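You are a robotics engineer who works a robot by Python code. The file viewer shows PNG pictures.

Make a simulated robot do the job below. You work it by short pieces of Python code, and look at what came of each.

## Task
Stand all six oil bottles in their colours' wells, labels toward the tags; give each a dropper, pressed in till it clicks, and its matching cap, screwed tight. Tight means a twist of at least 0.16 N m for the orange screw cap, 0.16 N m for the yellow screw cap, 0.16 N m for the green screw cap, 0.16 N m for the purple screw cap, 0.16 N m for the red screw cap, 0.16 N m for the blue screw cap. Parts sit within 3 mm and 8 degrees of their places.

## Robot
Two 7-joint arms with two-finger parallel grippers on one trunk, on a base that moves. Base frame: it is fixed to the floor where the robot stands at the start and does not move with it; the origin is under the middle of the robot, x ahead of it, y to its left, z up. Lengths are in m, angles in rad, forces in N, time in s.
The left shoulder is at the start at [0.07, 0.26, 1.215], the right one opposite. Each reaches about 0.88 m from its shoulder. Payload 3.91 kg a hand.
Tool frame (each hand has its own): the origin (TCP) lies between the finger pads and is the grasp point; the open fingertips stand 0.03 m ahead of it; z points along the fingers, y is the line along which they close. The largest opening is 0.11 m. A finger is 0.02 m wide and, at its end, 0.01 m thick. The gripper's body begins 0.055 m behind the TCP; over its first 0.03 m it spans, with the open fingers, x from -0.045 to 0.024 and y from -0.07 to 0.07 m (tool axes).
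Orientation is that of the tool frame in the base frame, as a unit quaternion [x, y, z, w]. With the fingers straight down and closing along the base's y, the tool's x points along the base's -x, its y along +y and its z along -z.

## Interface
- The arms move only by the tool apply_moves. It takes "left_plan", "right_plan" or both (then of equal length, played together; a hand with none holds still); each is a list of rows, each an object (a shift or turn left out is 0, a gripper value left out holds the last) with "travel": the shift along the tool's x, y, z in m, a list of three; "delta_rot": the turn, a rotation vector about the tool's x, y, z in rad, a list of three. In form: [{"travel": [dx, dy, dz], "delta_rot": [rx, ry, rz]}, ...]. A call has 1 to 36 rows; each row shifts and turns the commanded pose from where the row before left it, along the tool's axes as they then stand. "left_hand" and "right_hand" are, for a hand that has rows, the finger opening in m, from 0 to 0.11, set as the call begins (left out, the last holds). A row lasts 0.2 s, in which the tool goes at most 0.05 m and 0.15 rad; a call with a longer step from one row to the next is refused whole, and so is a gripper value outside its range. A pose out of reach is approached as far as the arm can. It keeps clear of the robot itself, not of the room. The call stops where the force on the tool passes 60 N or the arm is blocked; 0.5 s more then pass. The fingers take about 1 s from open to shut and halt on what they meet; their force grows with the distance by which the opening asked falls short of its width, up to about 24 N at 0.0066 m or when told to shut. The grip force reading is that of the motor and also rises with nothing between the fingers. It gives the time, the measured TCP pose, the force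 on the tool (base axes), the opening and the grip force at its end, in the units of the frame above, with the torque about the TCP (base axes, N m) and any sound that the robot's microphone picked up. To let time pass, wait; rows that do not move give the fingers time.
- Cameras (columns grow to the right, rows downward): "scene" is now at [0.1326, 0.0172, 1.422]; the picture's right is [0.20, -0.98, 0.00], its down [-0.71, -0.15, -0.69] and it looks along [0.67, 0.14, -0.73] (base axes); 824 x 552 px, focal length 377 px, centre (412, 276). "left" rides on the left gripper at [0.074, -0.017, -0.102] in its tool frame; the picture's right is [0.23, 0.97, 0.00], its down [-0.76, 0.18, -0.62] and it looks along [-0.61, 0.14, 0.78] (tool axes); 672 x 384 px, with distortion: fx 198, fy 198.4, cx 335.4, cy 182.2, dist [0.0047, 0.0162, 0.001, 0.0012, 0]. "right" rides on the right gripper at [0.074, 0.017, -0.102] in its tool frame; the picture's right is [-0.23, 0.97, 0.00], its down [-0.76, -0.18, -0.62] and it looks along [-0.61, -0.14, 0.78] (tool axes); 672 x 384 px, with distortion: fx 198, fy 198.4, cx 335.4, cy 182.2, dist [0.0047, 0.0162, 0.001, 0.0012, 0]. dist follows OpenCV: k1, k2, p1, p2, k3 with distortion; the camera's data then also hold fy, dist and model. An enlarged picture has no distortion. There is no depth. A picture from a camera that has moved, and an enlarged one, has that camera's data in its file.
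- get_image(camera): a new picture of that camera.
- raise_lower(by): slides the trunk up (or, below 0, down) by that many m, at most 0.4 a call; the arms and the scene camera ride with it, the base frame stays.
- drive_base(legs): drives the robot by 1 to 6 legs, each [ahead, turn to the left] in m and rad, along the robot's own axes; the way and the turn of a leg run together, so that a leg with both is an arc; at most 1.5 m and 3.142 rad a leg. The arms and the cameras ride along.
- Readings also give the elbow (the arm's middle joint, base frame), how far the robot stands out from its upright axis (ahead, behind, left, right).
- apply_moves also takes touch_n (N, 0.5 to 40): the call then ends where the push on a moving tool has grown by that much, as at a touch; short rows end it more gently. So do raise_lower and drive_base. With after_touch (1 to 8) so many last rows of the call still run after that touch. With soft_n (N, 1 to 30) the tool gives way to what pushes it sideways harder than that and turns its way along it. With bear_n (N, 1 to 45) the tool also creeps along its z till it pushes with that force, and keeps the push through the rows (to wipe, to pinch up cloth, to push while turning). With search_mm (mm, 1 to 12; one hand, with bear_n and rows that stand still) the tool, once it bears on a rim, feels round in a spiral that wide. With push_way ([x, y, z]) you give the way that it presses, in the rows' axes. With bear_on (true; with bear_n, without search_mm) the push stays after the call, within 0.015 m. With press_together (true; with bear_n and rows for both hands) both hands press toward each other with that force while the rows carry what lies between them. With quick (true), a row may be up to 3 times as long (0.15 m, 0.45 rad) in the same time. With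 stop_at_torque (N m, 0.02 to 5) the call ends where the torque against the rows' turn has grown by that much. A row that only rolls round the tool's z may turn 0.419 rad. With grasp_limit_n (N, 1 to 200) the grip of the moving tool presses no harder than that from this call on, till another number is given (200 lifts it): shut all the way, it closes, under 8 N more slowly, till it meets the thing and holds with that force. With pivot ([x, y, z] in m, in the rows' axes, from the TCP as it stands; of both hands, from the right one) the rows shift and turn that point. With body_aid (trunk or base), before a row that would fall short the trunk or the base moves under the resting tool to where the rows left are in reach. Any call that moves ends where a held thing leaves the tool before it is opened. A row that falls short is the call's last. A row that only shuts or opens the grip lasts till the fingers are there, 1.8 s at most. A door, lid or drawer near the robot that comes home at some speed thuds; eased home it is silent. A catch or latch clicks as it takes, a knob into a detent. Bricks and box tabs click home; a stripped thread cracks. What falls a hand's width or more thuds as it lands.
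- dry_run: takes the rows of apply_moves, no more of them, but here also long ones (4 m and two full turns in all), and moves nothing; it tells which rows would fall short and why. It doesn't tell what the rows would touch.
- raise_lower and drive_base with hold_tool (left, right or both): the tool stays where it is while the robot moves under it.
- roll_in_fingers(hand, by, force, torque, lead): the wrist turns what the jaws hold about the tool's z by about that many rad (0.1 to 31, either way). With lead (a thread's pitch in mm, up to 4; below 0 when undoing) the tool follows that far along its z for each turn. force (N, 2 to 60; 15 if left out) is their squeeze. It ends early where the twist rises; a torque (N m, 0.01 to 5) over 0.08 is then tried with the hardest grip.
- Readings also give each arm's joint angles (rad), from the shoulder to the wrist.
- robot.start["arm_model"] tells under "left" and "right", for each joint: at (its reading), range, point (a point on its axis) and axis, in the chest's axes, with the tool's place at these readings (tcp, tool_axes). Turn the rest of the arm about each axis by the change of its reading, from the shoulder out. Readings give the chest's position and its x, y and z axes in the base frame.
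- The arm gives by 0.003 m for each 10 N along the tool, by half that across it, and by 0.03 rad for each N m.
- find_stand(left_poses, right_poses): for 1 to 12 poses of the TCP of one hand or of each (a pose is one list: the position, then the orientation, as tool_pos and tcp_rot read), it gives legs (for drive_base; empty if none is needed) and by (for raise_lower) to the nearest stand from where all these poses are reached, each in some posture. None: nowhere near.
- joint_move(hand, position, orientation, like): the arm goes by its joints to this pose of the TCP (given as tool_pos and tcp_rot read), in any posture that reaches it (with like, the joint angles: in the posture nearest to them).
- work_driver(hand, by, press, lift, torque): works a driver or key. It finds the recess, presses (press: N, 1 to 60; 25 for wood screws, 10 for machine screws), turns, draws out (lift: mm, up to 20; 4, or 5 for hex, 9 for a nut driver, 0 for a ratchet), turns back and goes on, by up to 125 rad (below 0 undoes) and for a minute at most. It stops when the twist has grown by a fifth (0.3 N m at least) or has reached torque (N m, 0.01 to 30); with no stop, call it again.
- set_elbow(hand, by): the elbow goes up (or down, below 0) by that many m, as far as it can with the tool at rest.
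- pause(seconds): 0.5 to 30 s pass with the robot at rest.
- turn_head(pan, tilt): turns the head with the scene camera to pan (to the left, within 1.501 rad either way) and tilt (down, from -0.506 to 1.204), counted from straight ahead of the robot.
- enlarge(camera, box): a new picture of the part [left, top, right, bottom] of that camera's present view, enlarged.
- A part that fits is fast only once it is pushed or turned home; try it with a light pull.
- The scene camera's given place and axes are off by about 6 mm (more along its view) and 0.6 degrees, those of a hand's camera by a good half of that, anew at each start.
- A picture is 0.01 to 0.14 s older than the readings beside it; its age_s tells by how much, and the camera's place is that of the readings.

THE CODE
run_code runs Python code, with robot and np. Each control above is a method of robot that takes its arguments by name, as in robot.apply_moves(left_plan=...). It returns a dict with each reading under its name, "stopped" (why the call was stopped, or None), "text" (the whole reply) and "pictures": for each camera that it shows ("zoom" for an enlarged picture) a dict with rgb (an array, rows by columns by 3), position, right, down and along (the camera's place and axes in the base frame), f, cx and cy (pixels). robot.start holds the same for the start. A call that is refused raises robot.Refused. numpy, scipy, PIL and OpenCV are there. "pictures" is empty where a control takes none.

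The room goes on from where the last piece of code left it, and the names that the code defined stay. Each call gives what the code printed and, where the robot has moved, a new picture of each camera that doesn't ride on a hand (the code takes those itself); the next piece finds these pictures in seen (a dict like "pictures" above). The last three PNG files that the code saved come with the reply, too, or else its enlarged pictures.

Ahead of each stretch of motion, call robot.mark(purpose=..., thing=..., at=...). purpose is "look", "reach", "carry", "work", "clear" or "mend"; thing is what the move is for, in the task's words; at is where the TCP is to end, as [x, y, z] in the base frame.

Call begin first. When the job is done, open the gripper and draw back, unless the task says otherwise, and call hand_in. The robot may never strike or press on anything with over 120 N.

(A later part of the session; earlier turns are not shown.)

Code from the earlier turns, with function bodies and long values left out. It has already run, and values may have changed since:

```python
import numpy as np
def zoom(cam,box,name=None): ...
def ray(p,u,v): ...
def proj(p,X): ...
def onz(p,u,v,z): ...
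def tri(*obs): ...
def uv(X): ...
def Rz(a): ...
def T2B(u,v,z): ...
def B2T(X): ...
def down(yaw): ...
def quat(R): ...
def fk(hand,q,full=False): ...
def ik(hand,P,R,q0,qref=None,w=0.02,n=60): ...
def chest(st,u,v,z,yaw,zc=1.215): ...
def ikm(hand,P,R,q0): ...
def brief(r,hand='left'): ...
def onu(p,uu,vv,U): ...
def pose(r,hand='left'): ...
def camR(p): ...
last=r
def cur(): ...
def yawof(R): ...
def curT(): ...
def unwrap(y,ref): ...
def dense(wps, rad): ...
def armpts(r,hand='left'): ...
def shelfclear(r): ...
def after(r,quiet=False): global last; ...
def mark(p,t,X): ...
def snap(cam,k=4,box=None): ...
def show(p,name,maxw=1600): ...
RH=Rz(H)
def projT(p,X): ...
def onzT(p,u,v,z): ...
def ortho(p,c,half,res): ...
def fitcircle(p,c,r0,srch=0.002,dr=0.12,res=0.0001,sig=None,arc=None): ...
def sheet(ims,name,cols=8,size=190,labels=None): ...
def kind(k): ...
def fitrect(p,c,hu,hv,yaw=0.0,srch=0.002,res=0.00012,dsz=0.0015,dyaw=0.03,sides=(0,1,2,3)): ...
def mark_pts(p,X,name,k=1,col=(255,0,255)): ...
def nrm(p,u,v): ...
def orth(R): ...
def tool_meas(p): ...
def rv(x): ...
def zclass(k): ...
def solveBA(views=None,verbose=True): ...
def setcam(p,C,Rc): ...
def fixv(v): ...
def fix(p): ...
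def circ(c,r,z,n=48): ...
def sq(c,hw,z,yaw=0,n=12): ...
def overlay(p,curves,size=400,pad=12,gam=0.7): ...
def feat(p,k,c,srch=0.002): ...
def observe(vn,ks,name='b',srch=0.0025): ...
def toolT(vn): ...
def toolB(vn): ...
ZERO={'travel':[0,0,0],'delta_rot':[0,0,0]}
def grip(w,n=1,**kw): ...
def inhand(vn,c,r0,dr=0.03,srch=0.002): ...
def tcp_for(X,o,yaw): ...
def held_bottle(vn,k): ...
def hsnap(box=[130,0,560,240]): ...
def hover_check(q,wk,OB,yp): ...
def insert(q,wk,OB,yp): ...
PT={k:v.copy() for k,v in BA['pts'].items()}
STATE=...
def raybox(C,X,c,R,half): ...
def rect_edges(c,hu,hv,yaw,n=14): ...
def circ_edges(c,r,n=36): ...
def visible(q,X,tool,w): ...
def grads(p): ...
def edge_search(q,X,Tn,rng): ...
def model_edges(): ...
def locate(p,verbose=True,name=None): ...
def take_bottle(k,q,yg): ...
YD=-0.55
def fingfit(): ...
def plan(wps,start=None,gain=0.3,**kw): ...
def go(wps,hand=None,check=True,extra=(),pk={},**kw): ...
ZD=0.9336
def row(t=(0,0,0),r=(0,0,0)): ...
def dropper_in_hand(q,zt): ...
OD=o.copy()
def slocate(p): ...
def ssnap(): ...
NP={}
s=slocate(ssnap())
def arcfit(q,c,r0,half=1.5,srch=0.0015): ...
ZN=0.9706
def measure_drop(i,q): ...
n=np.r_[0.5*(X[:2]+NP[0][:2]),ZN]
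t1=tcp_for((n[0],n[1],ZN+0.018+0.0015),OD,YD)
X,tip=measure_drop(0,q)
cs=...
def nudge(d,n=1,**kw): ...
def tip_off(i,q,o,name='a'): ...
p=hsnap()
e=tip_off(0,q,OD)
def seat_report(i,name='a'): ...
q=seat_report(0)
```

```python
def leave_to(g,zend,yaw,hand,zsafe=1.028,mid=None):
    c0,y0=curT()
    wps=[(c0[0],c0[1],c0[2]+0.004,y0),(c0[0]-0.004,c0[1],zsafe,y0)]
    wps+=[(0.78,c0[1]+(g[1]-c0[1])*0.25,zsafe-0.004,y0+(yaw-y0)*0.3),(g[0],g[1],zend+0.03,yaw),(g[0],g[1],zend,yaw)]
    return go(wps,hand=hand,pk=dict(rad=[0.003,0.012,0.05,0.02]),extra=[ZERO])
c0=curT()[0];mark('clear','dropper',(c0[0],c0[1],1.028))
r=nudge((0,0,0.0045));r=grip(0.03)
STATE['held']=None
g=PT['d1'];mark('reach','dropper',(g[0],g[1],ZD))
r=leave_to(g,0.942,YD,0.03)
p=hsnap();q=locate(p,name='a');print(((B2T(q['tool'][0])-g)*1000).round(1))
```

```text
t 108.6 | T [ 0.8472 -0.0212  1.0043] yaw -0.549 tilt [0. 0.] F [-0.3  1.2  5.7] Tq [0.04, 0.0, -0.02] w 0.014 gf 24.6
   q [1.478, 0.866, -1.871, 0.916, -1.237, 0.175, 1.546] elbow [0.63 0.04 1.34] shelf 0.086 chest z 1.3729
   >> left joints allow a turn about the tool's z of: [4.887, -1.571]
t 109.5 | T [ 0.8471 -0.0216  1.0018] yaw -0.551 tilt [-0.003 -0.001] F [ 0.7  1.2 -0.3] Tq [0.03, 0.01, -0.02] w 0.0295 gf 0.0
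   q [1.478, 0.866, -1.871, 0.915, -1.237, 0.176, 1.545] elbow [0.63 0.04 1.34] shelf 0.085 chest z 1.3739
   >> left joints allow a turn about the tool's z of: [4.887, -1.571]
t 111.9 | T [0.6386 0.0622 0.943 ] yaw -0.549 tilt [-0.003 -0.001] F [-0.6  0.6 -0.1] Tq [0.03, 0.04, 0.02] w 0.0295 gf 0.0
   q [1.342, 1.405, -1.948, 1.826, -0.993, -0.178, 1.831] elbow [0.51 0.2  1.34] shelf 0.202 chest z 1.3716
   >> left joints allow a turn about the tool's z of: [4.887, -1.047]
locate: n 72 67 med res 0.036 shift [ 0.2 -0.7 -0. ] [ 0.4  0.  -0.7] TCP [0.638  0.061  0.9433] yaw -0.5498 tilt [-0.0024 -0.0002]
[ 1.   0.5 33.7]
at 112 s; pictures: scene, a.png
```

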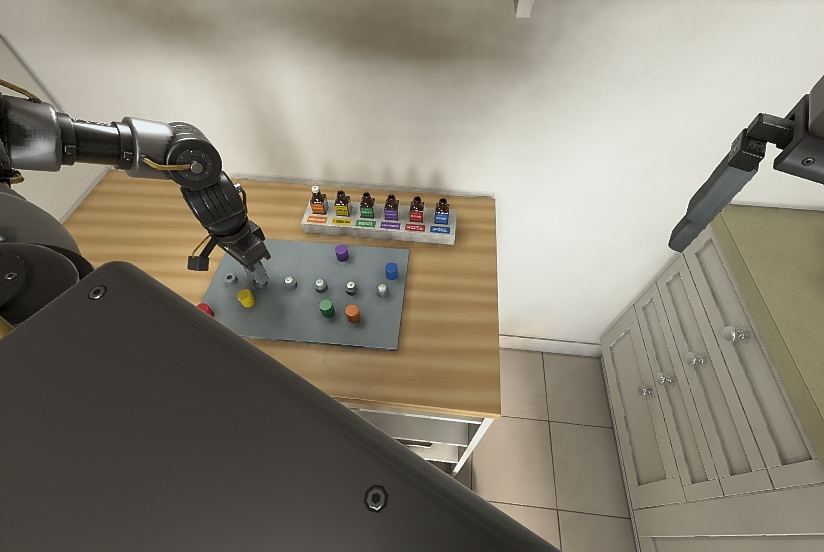

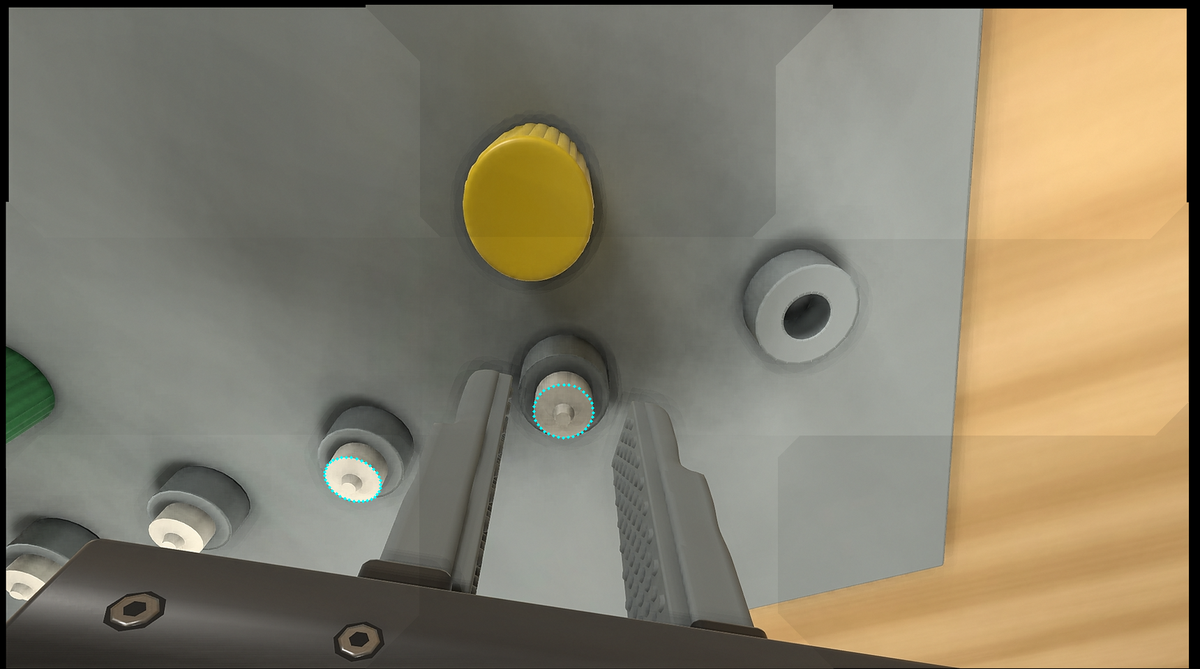

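```python
X,rr,vis=fitcircle(q,np.r_[PT['d0'][:2],0.9016],0.0127,srch=0.001,dr=0.03);X2,rr2,vis2=fitcircle(q,np.r_[PT['d0'][:2],0.9016],0.006,srch=0.001,dr=0.15);print(X,rr,X2,rr2)
RHOLE=rr2
STATE['extra']=[circ_edges(X2,RHOLE),circ_edges(X2,rr)];RHOLD=rr
def take_dropper(i,q):
    g=PT[f'd{i}']
    go([(g[0],g[1],0.939,YD),(g[0],g[1],ZD+0.0004,YD)],pk=dict(start=q['tool'],step=0.005,rad=0.002,ease=False),touch_n=4)
    q=locate(hsnap());P,R=q['tool'];o=R.T@(T2B(*g)-P);print('head top in tool',o)
    assert np.hypot(o[0],o[1])<0.003 and 0.0225<o[2]<0.0265
    after(robot.apply_moves(left_plan=[row((0,0.7*o[1],np.clip(o[2]-0.0245,-0.001,0.001))),ZERO,ZERO],left_hand=0.0))
    assert 0.0125<last['left_gripper_width']<0.0165
    STATE['held']='drop';STATE['drop'].pop(f'd{i}')
    q=locate(hsnap());P,R=q['tool'];o,rr,X=dropper_in_hand(q,B2T(P)[2]-g[2]);print('in hand',o,rr)
    im=overlay(q,[circ(X,0.00797,X[2]),circ(X,0.00797,X[2]-0.008),circ(g,0.018,g[2],4)],size=500);show(im,'c')
    STATE['extra']+=[circ_edges(np.r_[g[:2],0.9016],RHOLE),circ_edges(np.r_[g[:2],0.9016],RHOLD)]
    return q,o
def carry_dropper(i,q,o):
    n=NP[i];c0=B2T(q['tool'][0]);tp=tcp_for((n[0],n[1],ZN+0.018+0.0035),o,YD)
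    mark('carry','dropper',tcp_for((n[0],n[1],ZN+0.008),o,YD))
    f=(0.785-c0[0])/(tp[0]-c0[0])
    go([(c0[0],c0[1],0.975,YD),(0.785,c0[1]+f*(tp[1]-c0[1]),1.028,YD),(tp[0],tp[1],1.028,YD),(*tp,YD)],pk=dict(start=q['tool'],rad=[0.018,0.04,0.008]),extra=[ZERO])
    q=locate(hsnap());o2,rr,_=dropper_in_hand(q,o[2]);print('in hand now',o2,rr)
    return q,o2,tip_off(i,q,o2)
q,OD=take_dropper(1,q)
q,OD,e=carry_dropper(1,q,OD)
```

```text
[0.6351 0.1263 0.9016] 0.01250042857142857 [0.6355 0.1265 0.9016] 0.005755885714285714
t 112.8 | T [0.6366 0.0618 0.934 ] yaw -0.549 tilt [-0.003 -0.001] F [ 0.  -0.8 -0.2] Tq [0.0, 0.0, 0.01] w 0.0295 gf 0.0
   q [1.318, 1.393, -1.957, 1.808, -0.96, -0.182, 1.824] elbow [0.51 0.2  1.34] shelf 0.208 chest z 1.3716
   >> left joints allow a turn about the tool's z of: [4.887, -1.047]
locate: n 134 130 med res 0.067 shift [ 1.5 -0.3  0.1] [ 0.9 -0.2 -1.2] TCP [0.6376 0.0613 0.9338] yaw -0.5506 tilt [-0.0016  0.0001]
head top in tool [ 0.0001 -0.0009  0.0242]
t 113.9 | T [0.6359 0.0599 0.9353] yaw -0.549 tilt [-0.003 -0.001] F [0.2 0.9 0. ] Tq [0.04, -0.01, -0.02] w 0.0145 gf 24.3
   q [1.318, 1.393, -1.955, 1.813, -0.963, -0.183, 1.827] elbow [0.51 0.2  1.34] shelf 0.208 chest z 1.3716
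   >> left joints allow a turn about the tool's z of: [4.887, -1.047]
locate: n 108 108 med res 0.079 shift [ 0.7 -0.2 -0.1] [ 0.8 -0.1 -1.4] TCP [0.6369 0.0603 0.9343] yaw -0.5504 tilt [-0.0015 -0.0001]
in hand [-0.0004  0.0001  0.0247] 0.008023922742857141
t 116.4 | T [ 0.844  -0.0791  1.017 ] yaw -0.551 tilt [-0.003 -0.001] F [ 0.3  0.5 -0.5] Tq [-0.02, 0.01, -0.01] w 0.0145 gf 23.7
   q [1.515, 0.798, -1.89, 0.998, -1.246, 0.161, 1.689] elbow [0.64 0.02 1.35] shelf 0.073 chest z 1.3769
   >> left joints allow a turn about the tool's z of: [4.887, -1.396]
locate: n 317 317 med res 0.042 shift [ 0.2 -0.7 -0.4] [-0.8 -0.5 -1.5] TCP [ 0.844  -0.0795  1.016 ] yaw -0.5515 tilt [-0.0006 -0.0008]
in hand now [-0.0004  0.0001  0.0247] 0.0080375856
tip off mm [-1.79 -0.36  2.73]
at 116 s; pictures: scene, c.png, a.png
```

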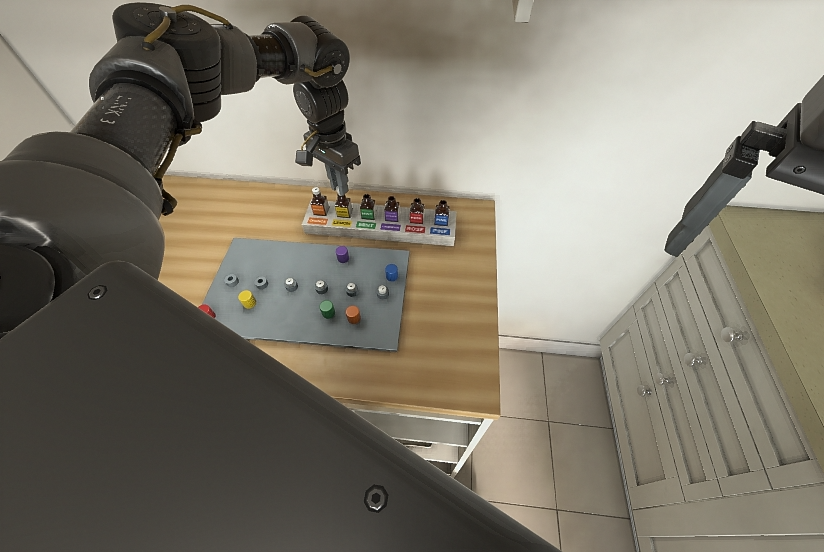

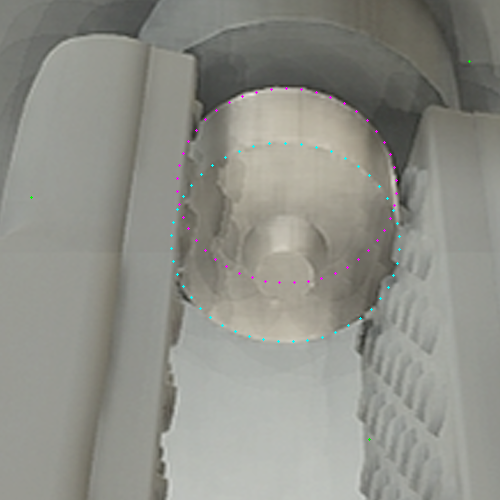

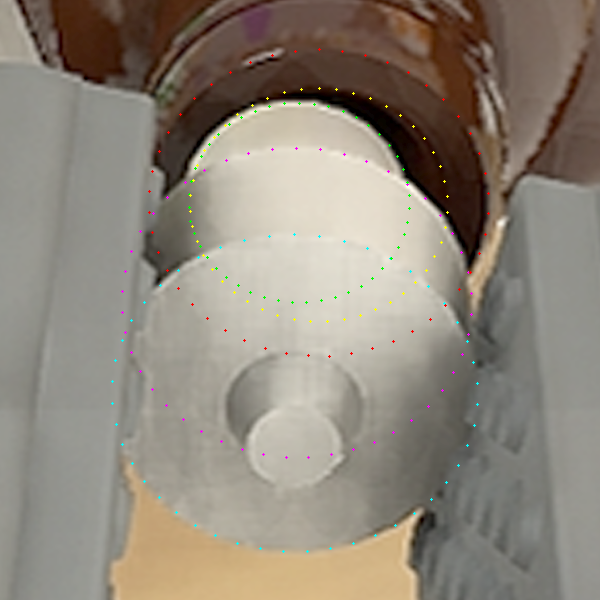

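```python
def centre_and_press(i,q,o,e):
    n=NP[i]
    for it in range(3):
        if np.hypot(e[0],e[1])<0.0007: break
        nudge((-e[0]*0.85,-e[1]*0.85,min(0,0.0013-e[2])))
        q=locate(hsnap());e=tip_off(i,q,o,'b')
    assert np.hypot(e[0],e[1])<0.0008
    mark('work','dropper',tcp_for((n[0],n[1],ZN+0.008),o,YD))
    d=e[2]+0.010+0.0075;P,R=cur();k=int(np.ceil(d/0.0028))
    rows=[row(R.T@(RH@np.array([-e[0]*0.6*(j==0),-e[1]*0.6*(j==0),-d/k]))) for j in range(k)]
    r=after(robot.apply_moves(left_plan=rows,touch_n=20))
    q=seat_report(i)
    return 'snap' in r['text'] or 'click' in r['text'],q
ok,q=centre_and_press(1,q,OD,e);print(ok)
```

```text
t 117.0 | T [ 0.8452 -0.0783  1.0159] yaw -0.549 tilt [-0.003 -0.001] F [ 0.6  1.3 -0.1] Tq [-0.02, -0.01, 0.01] w 0.0145 gf 23.9
   q [1.511, 0.792, -1.894, 0.984, -1.243, 0.166, 1.682] elbow [0.64 0.01 1.35] shelf 0.075 chest z 1.3769
   >> left joints allow a turn about the tool's z of: [4.887, -1.396]
locate: n 312 312 med res 0.049 shift [ 0.2 -0.6 -1. ] [-0.9 -0.5 -0.5] TCP [ 0.8457 -0.0792  1.0147] yaw -0.5504 tilt [-0.002  -0.0009]
tip off mm [-0.19 -0.1   1.36]
t 118.6 | T [ 0.847  -0.0778  1.0019] yaw -0.551 tilt [0.003 0.003] F [ 0.8  2.1 13.8] Tq [0.1, -0.01, -0.01] w 0.0145 gf 24.0
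   q [1.517, 0.775, -1.963, 0.97, -1.189, 0.204, 1.702] elbow [0.64 0.01 1.35] shelf 0.081 chest z 1.3737
   >> left joints allow a turn about the tool's z of: [4.887, -1.571]
   >> heard: snap
locate: n 298 298 med res 0.04 shift [ 0.1 -1.5  0.1] [-1.7 -0.5 -0.7] TCP [ 0.8462 -0.0795  1.0022] yaw -0.5501 tilt [0.0024 0.0018]
head underside above rim if not slipped, mm -1.07
slocate 336 0.07345040289151834 [-0.2 -0.1 -0.2  0.1  0.  -0.2]
True
at 119 s; pictures: scene, b.png, a.png
```

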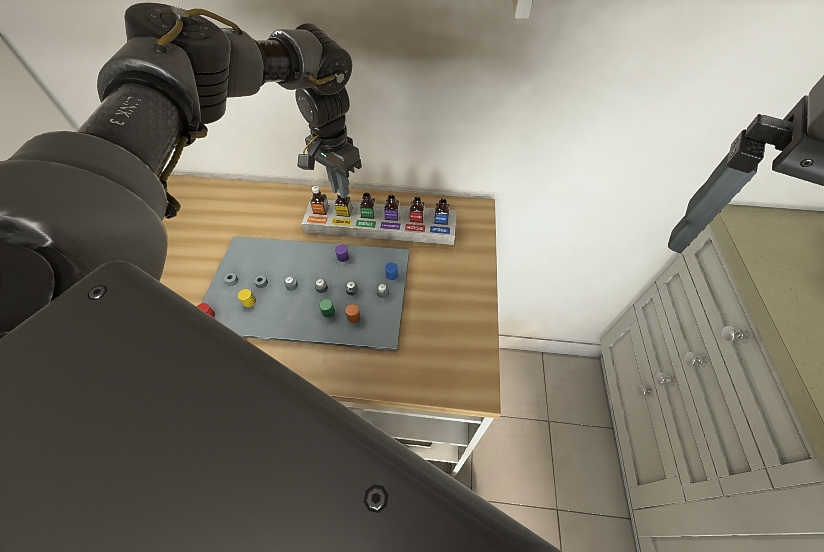

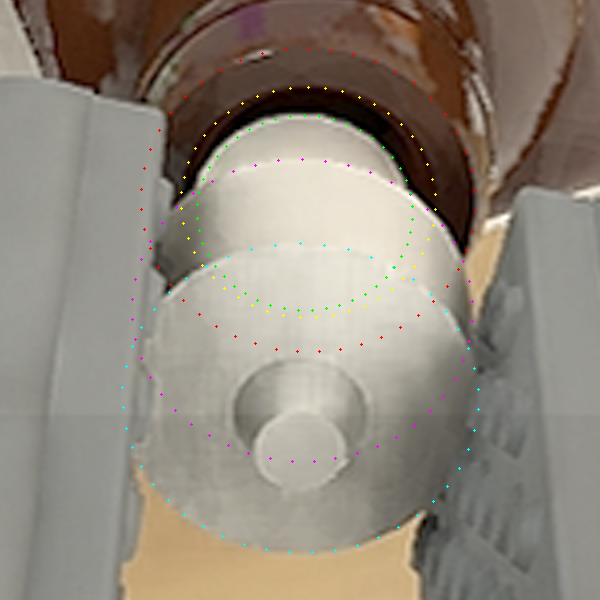

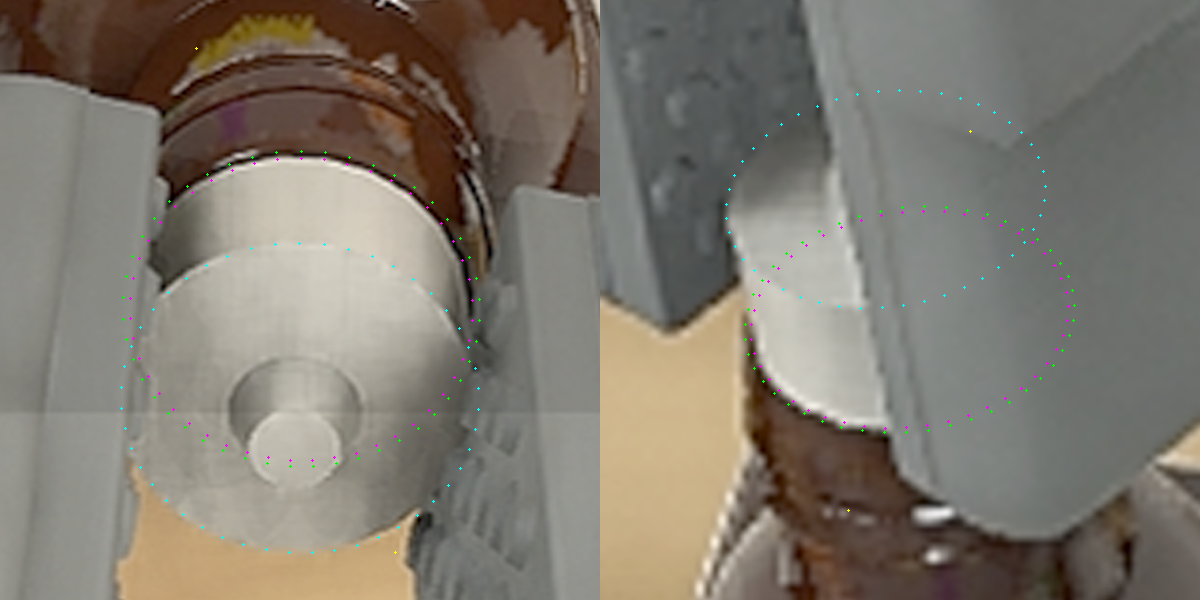

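```python
def release_dropper():
    c0=curT()[0];mark('clear','dropper',(c0[0],c0[1],1.028))
    fz=max(0,last['left_force'][2])
    after(robot.apply_moves(left_plan=[row((0,0,-min(0.008,0.00045*fz+0.0005))),ZERO],left_hand=0.03));STATE['held']=None
    assert last['left_gripper_width']>0.024
def reach_dropper(i):
    g=PT[f'd{i}'];mark('reach','dropper',(g[0],g[1],ZD))
    leave_to(g,0.942,YD,0.03)
    q=locate(hsnap());d=B2T(q['tool'][0])-g;print('hover off',(d*1000).round(1));assert np.hypot(d[0],d[1])<0.005
    return q
release_dropper();q=reach_dropper(2);q,OD=take_dropper(2,q);q,OD,e=carry_dropper(2,q,OD);ok,q=centre_and_press(2,q,OD,e);print(ok)
```

```text
t 119.4 | T [ 0.8456 -0.0782  1.0011] yaw -0.551 tilt [0.003 0.003] F [ 0.  -0.4  0.5] Tq [-0.03, 0.01, -0.06] w 0.0298 gf 0.0
   q [1.518, 0.78, -1.958, 0.988, -1.19, 0.194, 1.71] elbow [0.64 0.01 1.35] shelf 0.083 chest z 1.3726
   >> left joints allow a turn about the tool's z of: [4.887, -1.396]
t 121.9 | T [ 0.6386 -0.0077  0.9412] yaw -0.551 tilt [0.003 0.003] F [-0.2  1.   0.4] Tq [-0.01, 0.0, -0.02] w 0.0298 gf 0.1
   q [1.321, 1.265, -1.915, 1.887, -1.031, -0.246, 2.026] elbow [0.55 0.17 1.33] shelf 0.193 chest z 1.375
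   >> left joints allow a turn about the tool's z of: [5.061, -0.873]
locate: n 203 200 med res 0.065 shift [0.3 0.4 0.3] [ 0.7 -0.3 -0.9] TCP [ 0.6389 -0.0065  0.9415] yaw -0.5505 tilt [0.0038 0.0024]
hover off [ 0.5 -1.1 31.9]
t 122.7 | T [ 0.6375 -0.0058  0.9349] yaw -0.551 tilt [0.001 0.002] F [ 1.  -0.4 -0.8] Tq [-0.01, 0.0, 0.0] w 0.0298 gf 0.1
   q [1.304, 1.262, -1.918, 1.876, -1.012, -0.251, 2.016] elbow [0.54 0.17 1.33] shelf 0.197 chest z 1.3749
   >> left joints allow a turn about the tool's z of: [5.061, -0.873]
locate: n 200 197 med res 0.065 shift [ 0.9 -0.1 -0.7] [ 0.8 -0.4 -0.6] TCP [ 0.6384 -0.0055  0.9347] yaw -0.5507 tilt [0.0024 0.0021]
head top in tool [ 0.0001 -0.0001  0.0251]
t 123.9 | T [ 0.638  -0.0057  0.9347] yaw -0.551 tilt [-0.008  0.001] F [ 0.7  0.1 -0.2] Tq [0.0, 0.02, -0.01] w 0.0146 gf 24.4
   q [1.306, 1.258, -1.918, 1.866, -1.016, -0.239, 2.012] elbow [0.55 0.17 1.32] shelf 0.196 chest z 1.3749
   >> left joints allow a turn about the tool's z of: [5.061, -0.873]
locate: n 170 168 med res 0.09 shift [1.  0.2 0.3] [ 0.9 -0.3 -1.4] TCP [ 0.639  -0.0054  0.9344] yaw -0.5507 tilt [-0.0068  0.0009]
in hand [-0.0001 -0.0001  0.0248] 0.00794021497142857
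t 126.4 | T [ 0.8467 -0.1392  1.0187] yaw -0.553 tilt [-0.003 -0.001] F [ 0.1 -0.2  0.6] Tq [0.03, 0.01, 0.01] w 0.0146 gf 23.8
   q [1.564, 0.684, -1.963, 0.995, -1.232, 0.211, 1.805] elbow [ 0.65 -0.03  1.35] shelf 0.07 chest z 1.3672
   >> left joints allow a turn about the tool's z of: [5.061, -1.396]
locate: n 339 339 med res 0.043 shift [-0.1  0.6  0. ] [-0.1 -0.1 -0.7] TCP [ 0.8466 -0.1385  1.0185] yaw -0.5513 tilt [-0.0026 -0.0017]
in hand now [-0.     -0.0002  0.0248] 0.007955881714285712
tip off mm [-0.4  -0.21  5.1 ]
t 128.5 | T [ 0.8462 -0.1386  1.0031] yaw -0.551 tilt [ 0.003 -0.003] F [-0.4  2.1 16.4] Tq [0.09, 0.01, -0.01] w 0.0146 gf 24.5
   q [1.527, 0.672, -1.96, 0.962, -1.201, 0.206, 1.794] elbow [ 0.65 -0.03  1.35] shelf 0.081 chest z 1.3688
   >> left joints allow a turn about the tool's z of: [5.061, -1.396]
   >> heard: snap
locate: n 333 333 med res 0.044 shift [ 0.2 -0.3  0.7] [ 0.7  0.2 -0.5] TCP [ 0.8467 -0.1384  1.0033] yaw -0.5497 tilt [ 0.0036 -0.0014]
head underside above rim if not slipped, mm -0.13
slocate 336 0.07390486467608046 [-0.1 -0.1 -0.2  0.1 -0.  -0.1]
True
at 129 s; pictures: scene, c.png, a.png
```

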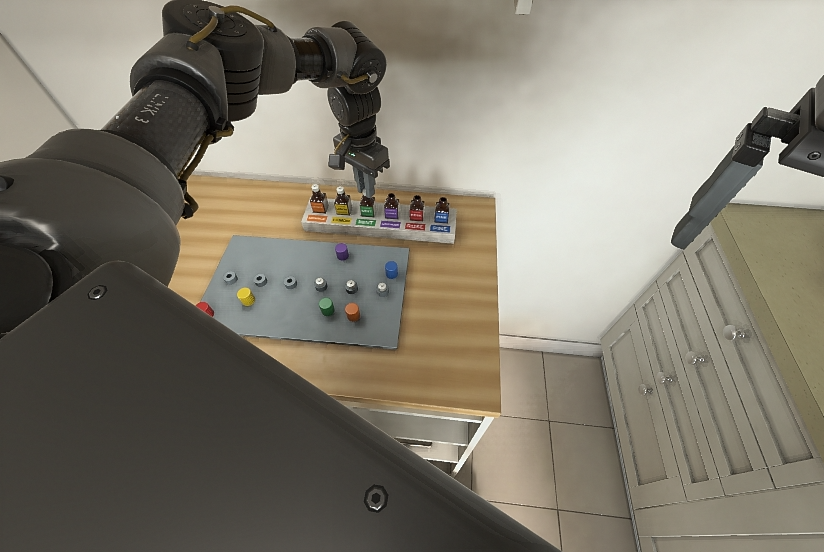

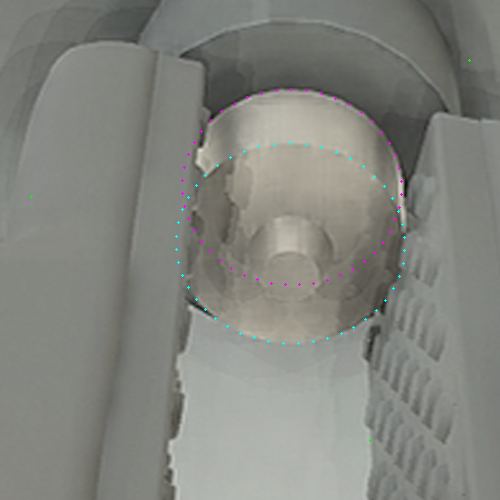

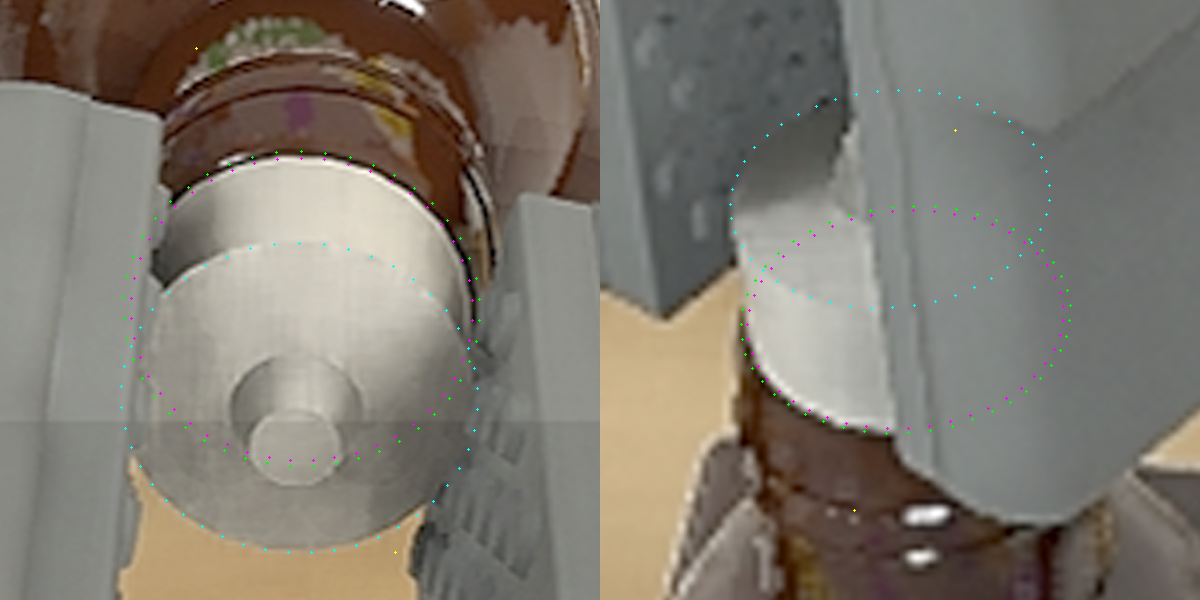

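```python
assert ok
release_dropper();q=reach_dropper(3);q,OD=take_dropper(3,q);q,OD,e=carry_dropper(3,q,OD);ok,q=centre_and_press(3,q,OD,e);print(ok)
```

```text
t 129.5 | T [ 0.8461 -0.1384  1.0036] yaw -0.551 tilt [ 0.005 -0.004] F [-0.2  0.1 -0.1] Tq [0.01, 0.03, 0.02] w 0.0294 gf 0.0
   q [1.532, 0.681, -1.953, 0.983, -1.206, 0.194, 1.803] elbow [ 0.65 -0.03  1.34] shelf 0.08 chest z 1.3682
   >> left joints allow a turn about the tool's z of: [5.061, -1.396]
t 131.9 | T [ 0.639  -0.0695  0.9412] yaw -0.551 tilt [-0.001 -0.002] F [ 0.4  0.4 -0.4] Tq [-0.01, -0.01, 0.02] w 0.0294 gf 0.0
   q [1.346, 1.115, -1.929, 1.908, -1.065, -0.269, 2.197] elbow [0.58 0.13 1.32] shelf 0.179 chest z 1.3759
   >> left joints allow a turn about the tool's z of: [5.236, -0.698]
locate: n 216 214 med res 0.077 shift [ 0.5 -0.5  0. ] [ 1.1 -0.3 -3. ] TCP [ 0.6398 -0.0693  0.9412] yaw -0.5516 tilt [0.0001 0.0003]
hover off [ 0.1  2.1 31.6]
t 132.7 | T [ 0.6406 -0.0722  0.9352] yaw -0.551 tilt [-0.001 -0.002] F [0.  0.  0.9] Tq [0.01, -0.01, 0.04] w 0.0294 gf 0.1
   q [1.332, 1.101, -1.929, 1.894, -1.051, -0.276, 2.196] elbow [0.58 0.12 1.32] shelf 0.18 chest z 1.3758
   >> left joints allow a turn about the tool's z of: [5.236, -0.698]
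locate: n 201 199 med res 0.073 shift [-0.4 -0.  -0.1] [ 1.1  0.  -1.4] TCP [ 0.6403 -0.0725  0.9346] yaw -0.5508 tilt [-0.0004 -0.0001]
head top in tool [0.0011 0.0006 0.025 ]
t 133.9 | T [ 0.6409 -0.072   0.9349] yaw -0.551 tilt [-0.001 -0.004] F [0.4 0.8 0.2] Tq [-0.03, -0.02, -0.05] w 0.0149 gf 24.4
   q [1.33, 1.101, -1.929, 1.892, -1.051, -0.276, 2.194] elbow [0.58 0.12 1.32] shelf 0.18 chest z 1.3759
   >> left joints allow a turn about the tool's z of: [5.236, -0.698]
locate: n 168 168 med res 0.075 shift [-0.3 -0.  -0. ] [ 1.1  0.1 -1.5] TCP [ 0.6407 -0.0723  0.9343] yaw -0.5511 tilt [-0.0009 -0.0009]
in hand [ 0.0012 -0.0001  0.0248] 0.007948594857142855
t 136.2 | T [ 0.848  -0.1965  1.0162] yaw -0.551 tilt [-0.001 -0.004] F [-0.1 -0.4  0. ] Tq [0.0, -0.03, -0.01] w 0.0149 gf 24.4
   q [1.536, 0.552, -1.946, 0.902, -1.237, 0.216, 1.85] elbow [ 0.65 -0.08  1.35] shelf 0.072 chest z 1.3726
   >> left joints allow a turn about the tool's z of: [5.236, -1.222]
locate: n 294 294 med res 0.051 shift [-0.2 -0.1  0.5] [1.3 0.4 0.1] TCP [ 0.8484 -0.1965  1.0157] yaw -0.5506 tilt [ 0.0003 -0.0011]
in hand now [ 0.0012 -0.0001  0.0247] 0.007945497942857142
tip off mm [ 0.86 -0.42  2.38]
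t 136.8 | T [ 0.8474 -0.1955  1.0152] yaw -0.551 tilt [-0.001 -0.004] F [-0.4 -0.7  0.1] Tq [0.03, 0.0, 0.01] w 0.0149 gf 24.1
   q [1.534, 0.557, -1.943, 0.911, -1.236, 0.211, 1.855] elbow [ 0.65 -0.07  1.35] shelf 0.072 chest z 1.3725
   >> left joints allow a turn about the tool's z of: [5.236, -1.222]
locate: n 301 301 med res 0.049 shift [-0.1  0.2 -0.3] [ 0.4 -0.1  0.3] TCP [ 0.8471 -0.1957  1.0148] yaw -0.5495 tilt [ 0.0003 -0.0007]
tip off mm [-0.39  0.35  1.43]
t 138.5 | T [ 0.8476 -0.1958  1.0033] yaw -0.549 tilt [ 0.006 -0.002] F [ 1.9  1.8 15.6] Tq [0.11, 0.0, 0.0] w 0.0149 gf 23.7
   q [1.508, 0.545, -1.943, 0.883, -1.213, 0.208, 1.845] elbow [ 0.66 -0.08  1.34] shelf 0.082 chest z 1.3731
   >> left joints allow a turn about the tool's z of: [5.236, -1.396]
   >> heard: snap
locate: n 293 293 med res 0.043 shift [-0.2 -0.9  0.4] [ 0.   0.1 -0.7] TCP [ 0.8471 -0.1963  1.0033] yaw -0.5483 tilt [ 0.0058 -0.0005]
head underside above rim if not slipped, mm -0.04
slocate 336 0.0738724259231649 [-0.2 -0.1 -0.2  0.1  0.  -0.1]
True
at 139 s; pictures: scene, c.png, b.png, a.png
```

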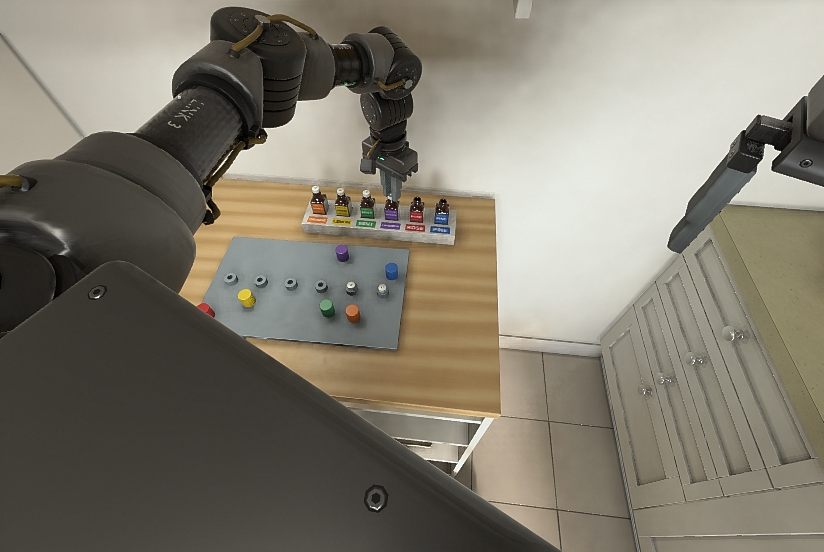

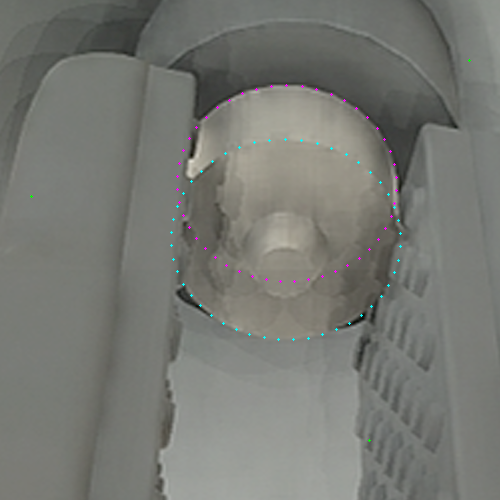

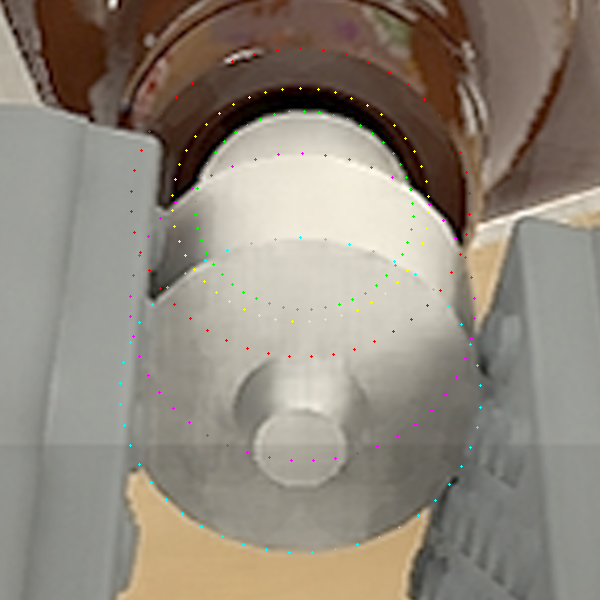

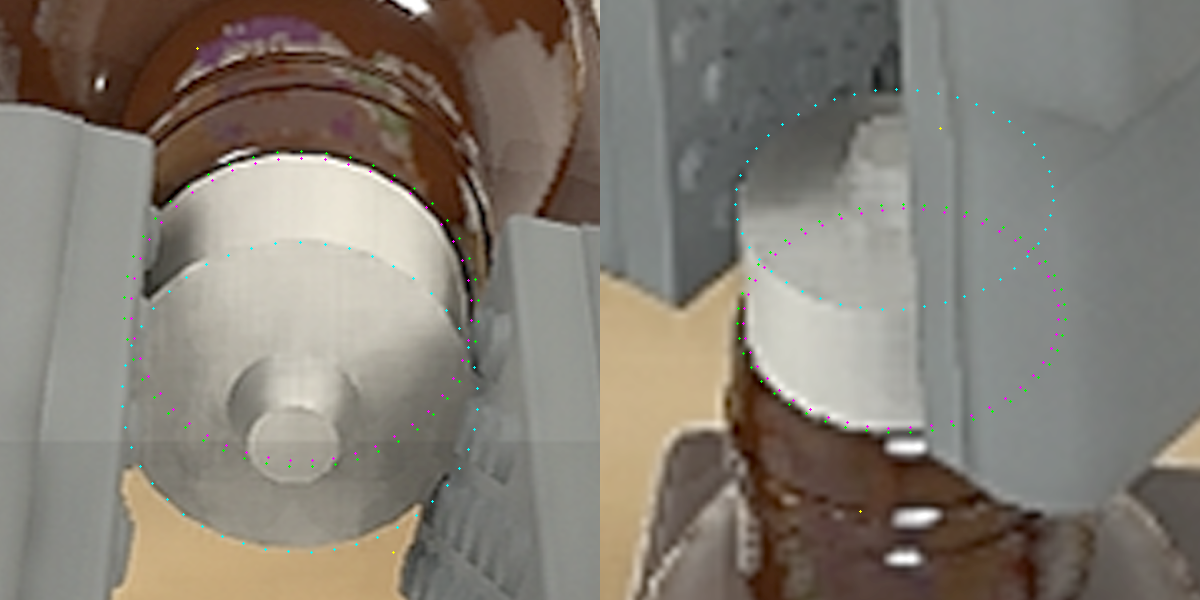

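```python
assert ok
release_dropper();q=reach_dropper(4);q,OD=take_dropper(4,q);q,OD,e=carry_dropper(4,q,OD);ok,q=centre_and_press(4,q,OD,e);print(ok)
```

```text
t 139.6 | T [ 0.8484 -0.1948  1.0049] yaw -0.551 tilt [-0.003 -0.003] F [-0.4  0.9 -0.2] Tq [-0.03, -0.02, 0.01] w 0.0298 gf 0.0
   q [1.511, 0.546, -1.941, 0.881, -1.223, 0.213, 1.843] elbow [ 0.65 -0.08  1.34] shelf 0.08 chest z 1.3727
   >> left joints allow a turn about the tool's z of: [5.236, -1.396]
t 141.8 | T [ 0.6385 -0.138   0.9406] yaw -0.551 tilt [-0.003 -0.001] F [-0.8 -0.2  0. ] Tq [-0.03, 0.0, -0.01] w 0.0298 gf 0.1
   q [1.377, 0.941, -1.948, 1.904, -1.096, -0.272, 2.377] elbow [0.61 0.07 1.31] shelf 0.154 chest z 1.3756
   >> left joints allow a turn about the tool's z of: [5.411, -0.524]
locate: n 207 197 med res 0.078 shift [-0.3  0.2  0.6] [ 0.9 -0.1 -0.5] TCP [ 0.6388 -0.1372  0.942 ] yaw -0.5496 tilt [-0.0019  0.    ]
hover off [-2.2  0.2 32.4]
t 142.7 | T [ 0.6403 -0.1391  0.9359] yaw -0.551 tilt [-0.003 -0.003] F [0.3 0.1 0. ] Tq [0.0, -0.01, -0.03] w 0.0298 gf 0.1
   q [1.361, 0.93, -1.946, 1.874, -1.079, -0.274, 2.356] elbow [0.62 0.06 1.31] shelf 0.154 chest z 1.3772
   >> left joints allow a turn about the tool's z of: [5.411, -0.698]
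locate: n 199 192 med res 0.065 shift [ 1.  -0.4 -1. ] [ 1.  -0.2 -1.2] TCP [ 0.6419 -0.1387  0.9346] yaw -0.5499 tilt [-0.0017 -0.0013]
head top in tool [0.0015 0.0007 0.025 ]
t 144.3 | T [ 0.6407 -0.139   0.9355] yaw -0.551 tilt [-0.003 -0.003] F [ 0.2 -0.6 -0.2] Tq [0.03, 0.01, -0.03] w 0.0147 gf 24.0
   q [1.36, 0.93, -1.946, 1.871, -1.077, -0.272, 2.354] elbow [0.62 0.06 1.31] shelf 0.155 chest z 1.3772
   >> left joints allow a turn about the tool's z of: [5.411, -0.698]
locate: n 170 166 med res 0.085 shift [ 1.  -0.3 -1. ] [ 0.7 -0.2 -1.1] TCP [ 0.6424 -0.1384  0.9342] yaw -0.5498 tilt [-0.0019 -0.0018]
in hand [ 0.0016 -0.0001  0.0246] 0.007957156914285715
t 146.7 | T [ 0.8491 -0.2546  1.0168] yaw -0.551 tilt [-0.001 -0.004] F [-0.2 -0.3  0.3] Tq [0.0, -0.02, 0.01] w 0.0147 gf 24.2
   q [1.529, 0.396, -1.984, 0.756, -1.237, 0.283, 1.874] elbow [ 0.65 -0.13  1.34] shelf 0.076 chest z 1.3721
   >> left joints allow a turn about the tool's z of: [5.236, -1.396]
locate: n 234 234 med res 0.043 shift [-0.  -0.3 -0.5] [ 0.3 -0.  -0.8] TCP [ 0.8492 -0.2541  1.0161] yaw -0.5492 tilt [-0.0011 -0.0018]
in hand now [ 0.0016 -0.0001  0.0246] 0.007942036685714285
tip off mm [0.65 0.88 2.82]
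t 147.2 | T [ 0.8477 -0.2553  1.0141] yaw -0.551 tilt [-0.003 -0.003] F [1.3 0.6 0.3] Tq [-0.01, 0.01, 0.0] w 0.0147 gf 23.8
   q [1.525, 0.393, -1.983, 0.756, -1.236, 0.281, 1.878] elbow [ 0.65 -0.14  1.34] shelf 0.078 chest z 1.3721
   >> left joints allow a turn about the tool's z of: [5.236, -1.396]
locate: n 234 234 med res 0.039 shift [ 0.3  0.1 -0.3] [ 1.4  0.1 -0.4] TCP [ 0.8483 -0.2553  1.0142] yaw -0.5489 tilt [-0.0016 -0.0025]
tip off mm [-0.26 -0.37  0.98]
t 149.0 | T [ 0.8482 -0.2554  1.0043] yaw -0.549 tilt [ 0.005 -0.004] F [ 1.  -0.1 12.5] Tq [0.05, 0.02, 0.0] w 0.0147 gf 24.3
   q [1.499, 0.382, -1.986, 0.724, -1.215, 0.279, 1.868] elbow [ 0.65 -0.14  1.33] shelf 0.086 chest z 1.3741
   >> left joints allow a turn about the tool's z of: [5.236, -1.571]
   >> heard: snap
locate: n 230 230 med res 0.04 shift [-0.   0.4 -0.8] [ 1.3  0.1 -0.3] TCP [ 0.848  -0.2551  1.0031] yaw -0.5467 tilt [ 0.0041 -0.0023]
head underside above rim if not slipped, mm -0.11
slocate 336 0.07460214775065112 [-0.2 -0.1 -0.2  0.1 -0.  -0.2]
True
at 149 s; pictures: scene, c.png, b.png, a.png
```

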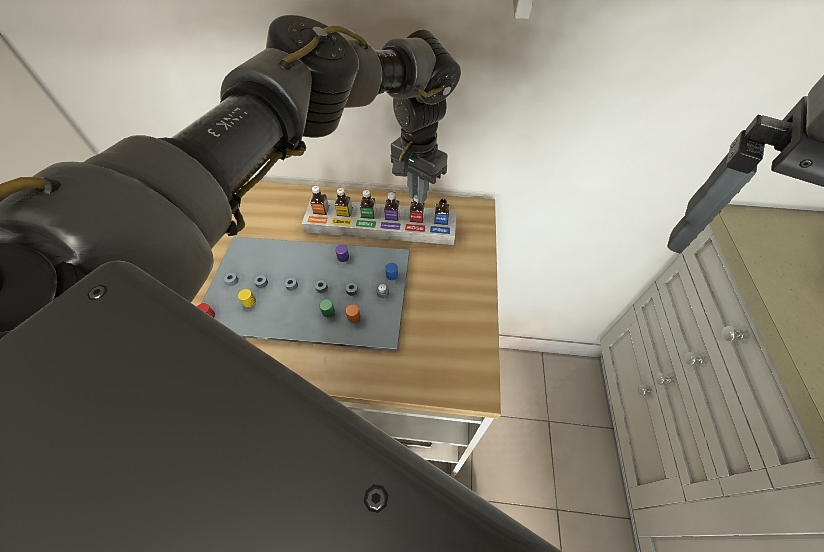

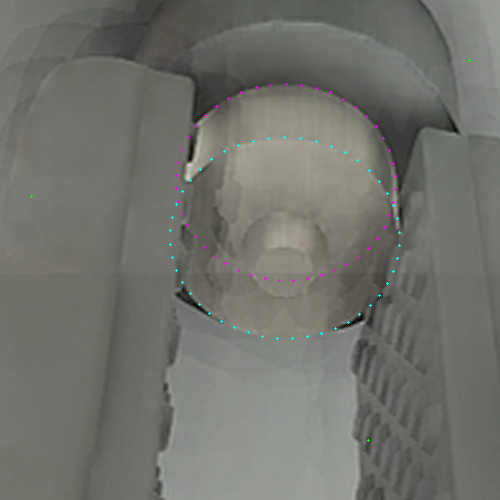

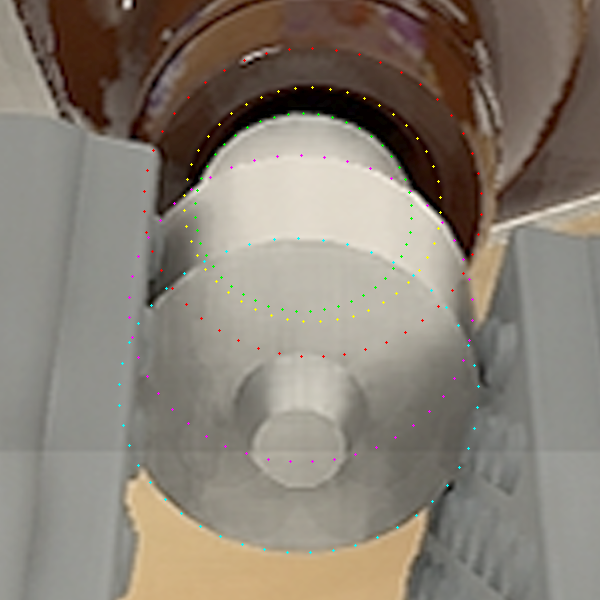

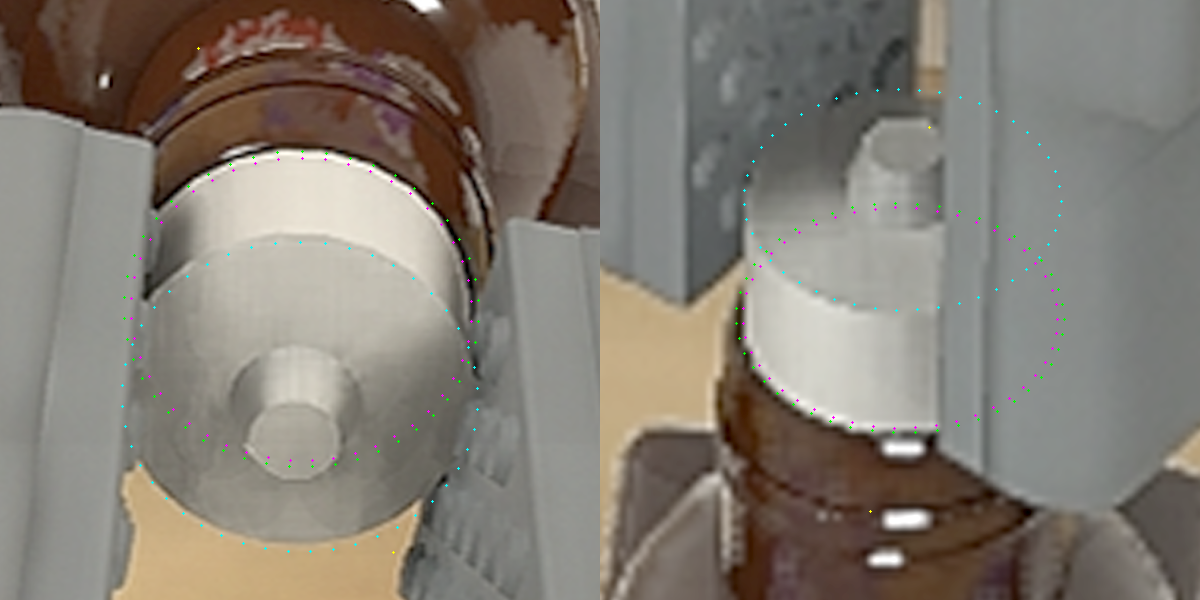

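```python
assert ok
release_dropper();q=reach_dropper(5);q,OD=take_dropper(5,q);q,OD,e=carry_dropper(5,q,OD);ok,q=centre_and_press(5,q,OD,e);print(ok)
```

```text
t 150.1 | T [ 0.8474 -0.2545  1.0019] yaw -0.549 tilt [-0.003 -0.003] F [ 0.8  0.3 -0.2] Tq [0.0, 0.0, -0.02] w 0.0298 gf 0.1
   q [1.501, 0.384, -1.981, 0.731, -1.222, 0.276, 1.869] elbow [ 0.65 -0.14  1.34] shelf 0.086 chest z 1.3734
   >> left joints allow a turn about the tool's z of: [5.236, -1.396]
t 152.4 | T [ 0.644  -0.2049  0.9422] yaw -0.549 tilt [-0.003 -0.001] F [ 0.1  0.8 -0.4] Tq [0.0, 0.03, 0.02] w 0.0298 gf 0.0
   q [1.391, 0.766, -1.929, 1.831, -1.131, -0.243, 2.494] elbow [0.64 0.01 1.31] shelf 0.139 chest z 1.3736
   >> left joints allow a turn about the tool's z of: [5.585, -0.524]
locate: n 183 176 med res 0.077 shift [ 0.4  0.3 -0.6] [-0.7  1.7 -0.8] TCP [ 0.645  -0.2042  0.9417] yaw -0.5478 tilt [-0.0034 -0.0017]
hover off [ 2.8 -0.8 32.1]
t 153.2 | T [ 0.6397 -0.2037  0.9347] yaw -0.549 tilt [-0.003 -0.001] F [0.9 0.5 1. ] Tq [0.01, 0.02, 0.02] w 0.0298 gf 0.1
   q [1.374, 0.766, -1.93, 1.831, -1.119, -0.258, 2.492] elbow [0.63 0.   1.3 ] shelf 0.143 chest z 1.3736
   >> left joints allow a turn about the tool's z of: [5.585, -0.524]
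locate: n 170 169 med res 0.072 shift [ 0.4  0.4 -0.7] [ 0.2 -0.3 -1. ] TCP [ 0.6404 -0.2031  0.9342] yaw -0.5476 tilt [-0.0017 -0.0011]
head top in tool [-0.0017  0.0007  0.0246]
t 154.4 | T [ 0.6398 -0.2035  0.9347] yaw -0.547 tilt [ 0.006 -0.   ] F [-0.5 -0.8  0.5] Tq [0.07, 0.02, 0.03] w 0.0147 gf 24.4
   q [1.374, 0.766, -1.932, 1.836, -1.121, -0.271, 2.496] elbow [0.63 0.   1.3 ] shelf 0.143 chest z 1.3736
   >> left joints allow a turn about the tool's z of: [5.585, -0.524]
locate: n 134 134 med res 0.087 shift [0.6 0.4 0.3] [-0.1 -0.3  0.2] TCP [ 0.6408 -0.2029  0.9342] yaw -0.5462 tilt [0.0063 0.0002]
in hand [ 0.0024 -0.001   0.0246] 0.007777900228571426
t 156.8 | T [ 0.8504 -0.312   1.0153] yaw -0.547 tilt [0. 0.] F [ 0.1 -0.  -0.4] Tq [0.02, 0.0, -0.01] w 0.0147 gf 23.9
   q [1.501, 0.169, -2.14, 0.468, -1.215, 0.475, 1.868] elbow [ 0.63 -0.22  1.33] shelf 0.089 chest z 1.3754
   >> left joints allow a turn about the tool's z of: [5.236, -1.222]
locate: n 172 172 med res 0.044 shift [-0.  -0.6  0.2] [ 0.1  0.1 -0.4] TCP [ 0.8509 -0.3127  1.0157] yaw -0.5466 tilt [ 0.0019 -0.0001]
in hand now [-0.0016 -0.0001  0.0246] 0.007882466628571427
tip off mm [ 4.81 -1.16  2.56]
t 157.6 | T [ 0.8465 -0.3115  1.0151] yaw -0.547 tilt [0. 0.] F [-0.4 -0.5 -0.2] Tq [0.0, -0.02, 0.02] w 0.0147 gf 24.0
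   q [1.504, 0.208, -2.068, 0.541, -1.229, 0.396, 1.881] elbow [ 0.64 -0.21  1.34] shelf 0.087 chest z 1.3754
   >> left joints allow a turn about the tool's z of: [5.236, -1.396]
locate: n 188 188 med res 0.042 shift [ 0.1  0.4 -0.8] [ 0.4 -0.2 -0.4] TCP [ 0.8461 -0.3115  1.0145] yaw -0.5468 tilt [ 0.0017 -0.0009]
tip off mm [ 0.04 -0.    1.3 ]
t 159.3 | T [ 0.8454 -0.3113  1.0028] yaw -0.544 tilt [ 0.01  -0.002] F [ 1.5  1.4 13.1] Tq [0.09, -0.07, 0.01] w 0.0147 gf 23.3
   q [1.478, 0.19, -2.087, 0.499, -1.204, 0.408, 1.874] elbow [ 0.63 -0.21  1.32] shelf 0.098 chest z 1.3756
   >> left joints allow a turn about the tool's z of: [5.236, -1.222]
   >> heard: snap
locate: n 186 186 med res 0.046 shift [ 0.  -1.   0.2] [ 0.3  0.  -0.8] TCP [ 0.8453 -0.3116  1.0031] yaw -0.5449 tilt [ 0.0099 -0.0004]
head underside above rim if not slipped, mm -0.02
slocate 336 0.052490723523245325 [-0.1 -0.1 -0.2  0.1 -0.1 -0. ]
True
at 159 s; pictures: scene, c.png, b.png, a.png
```

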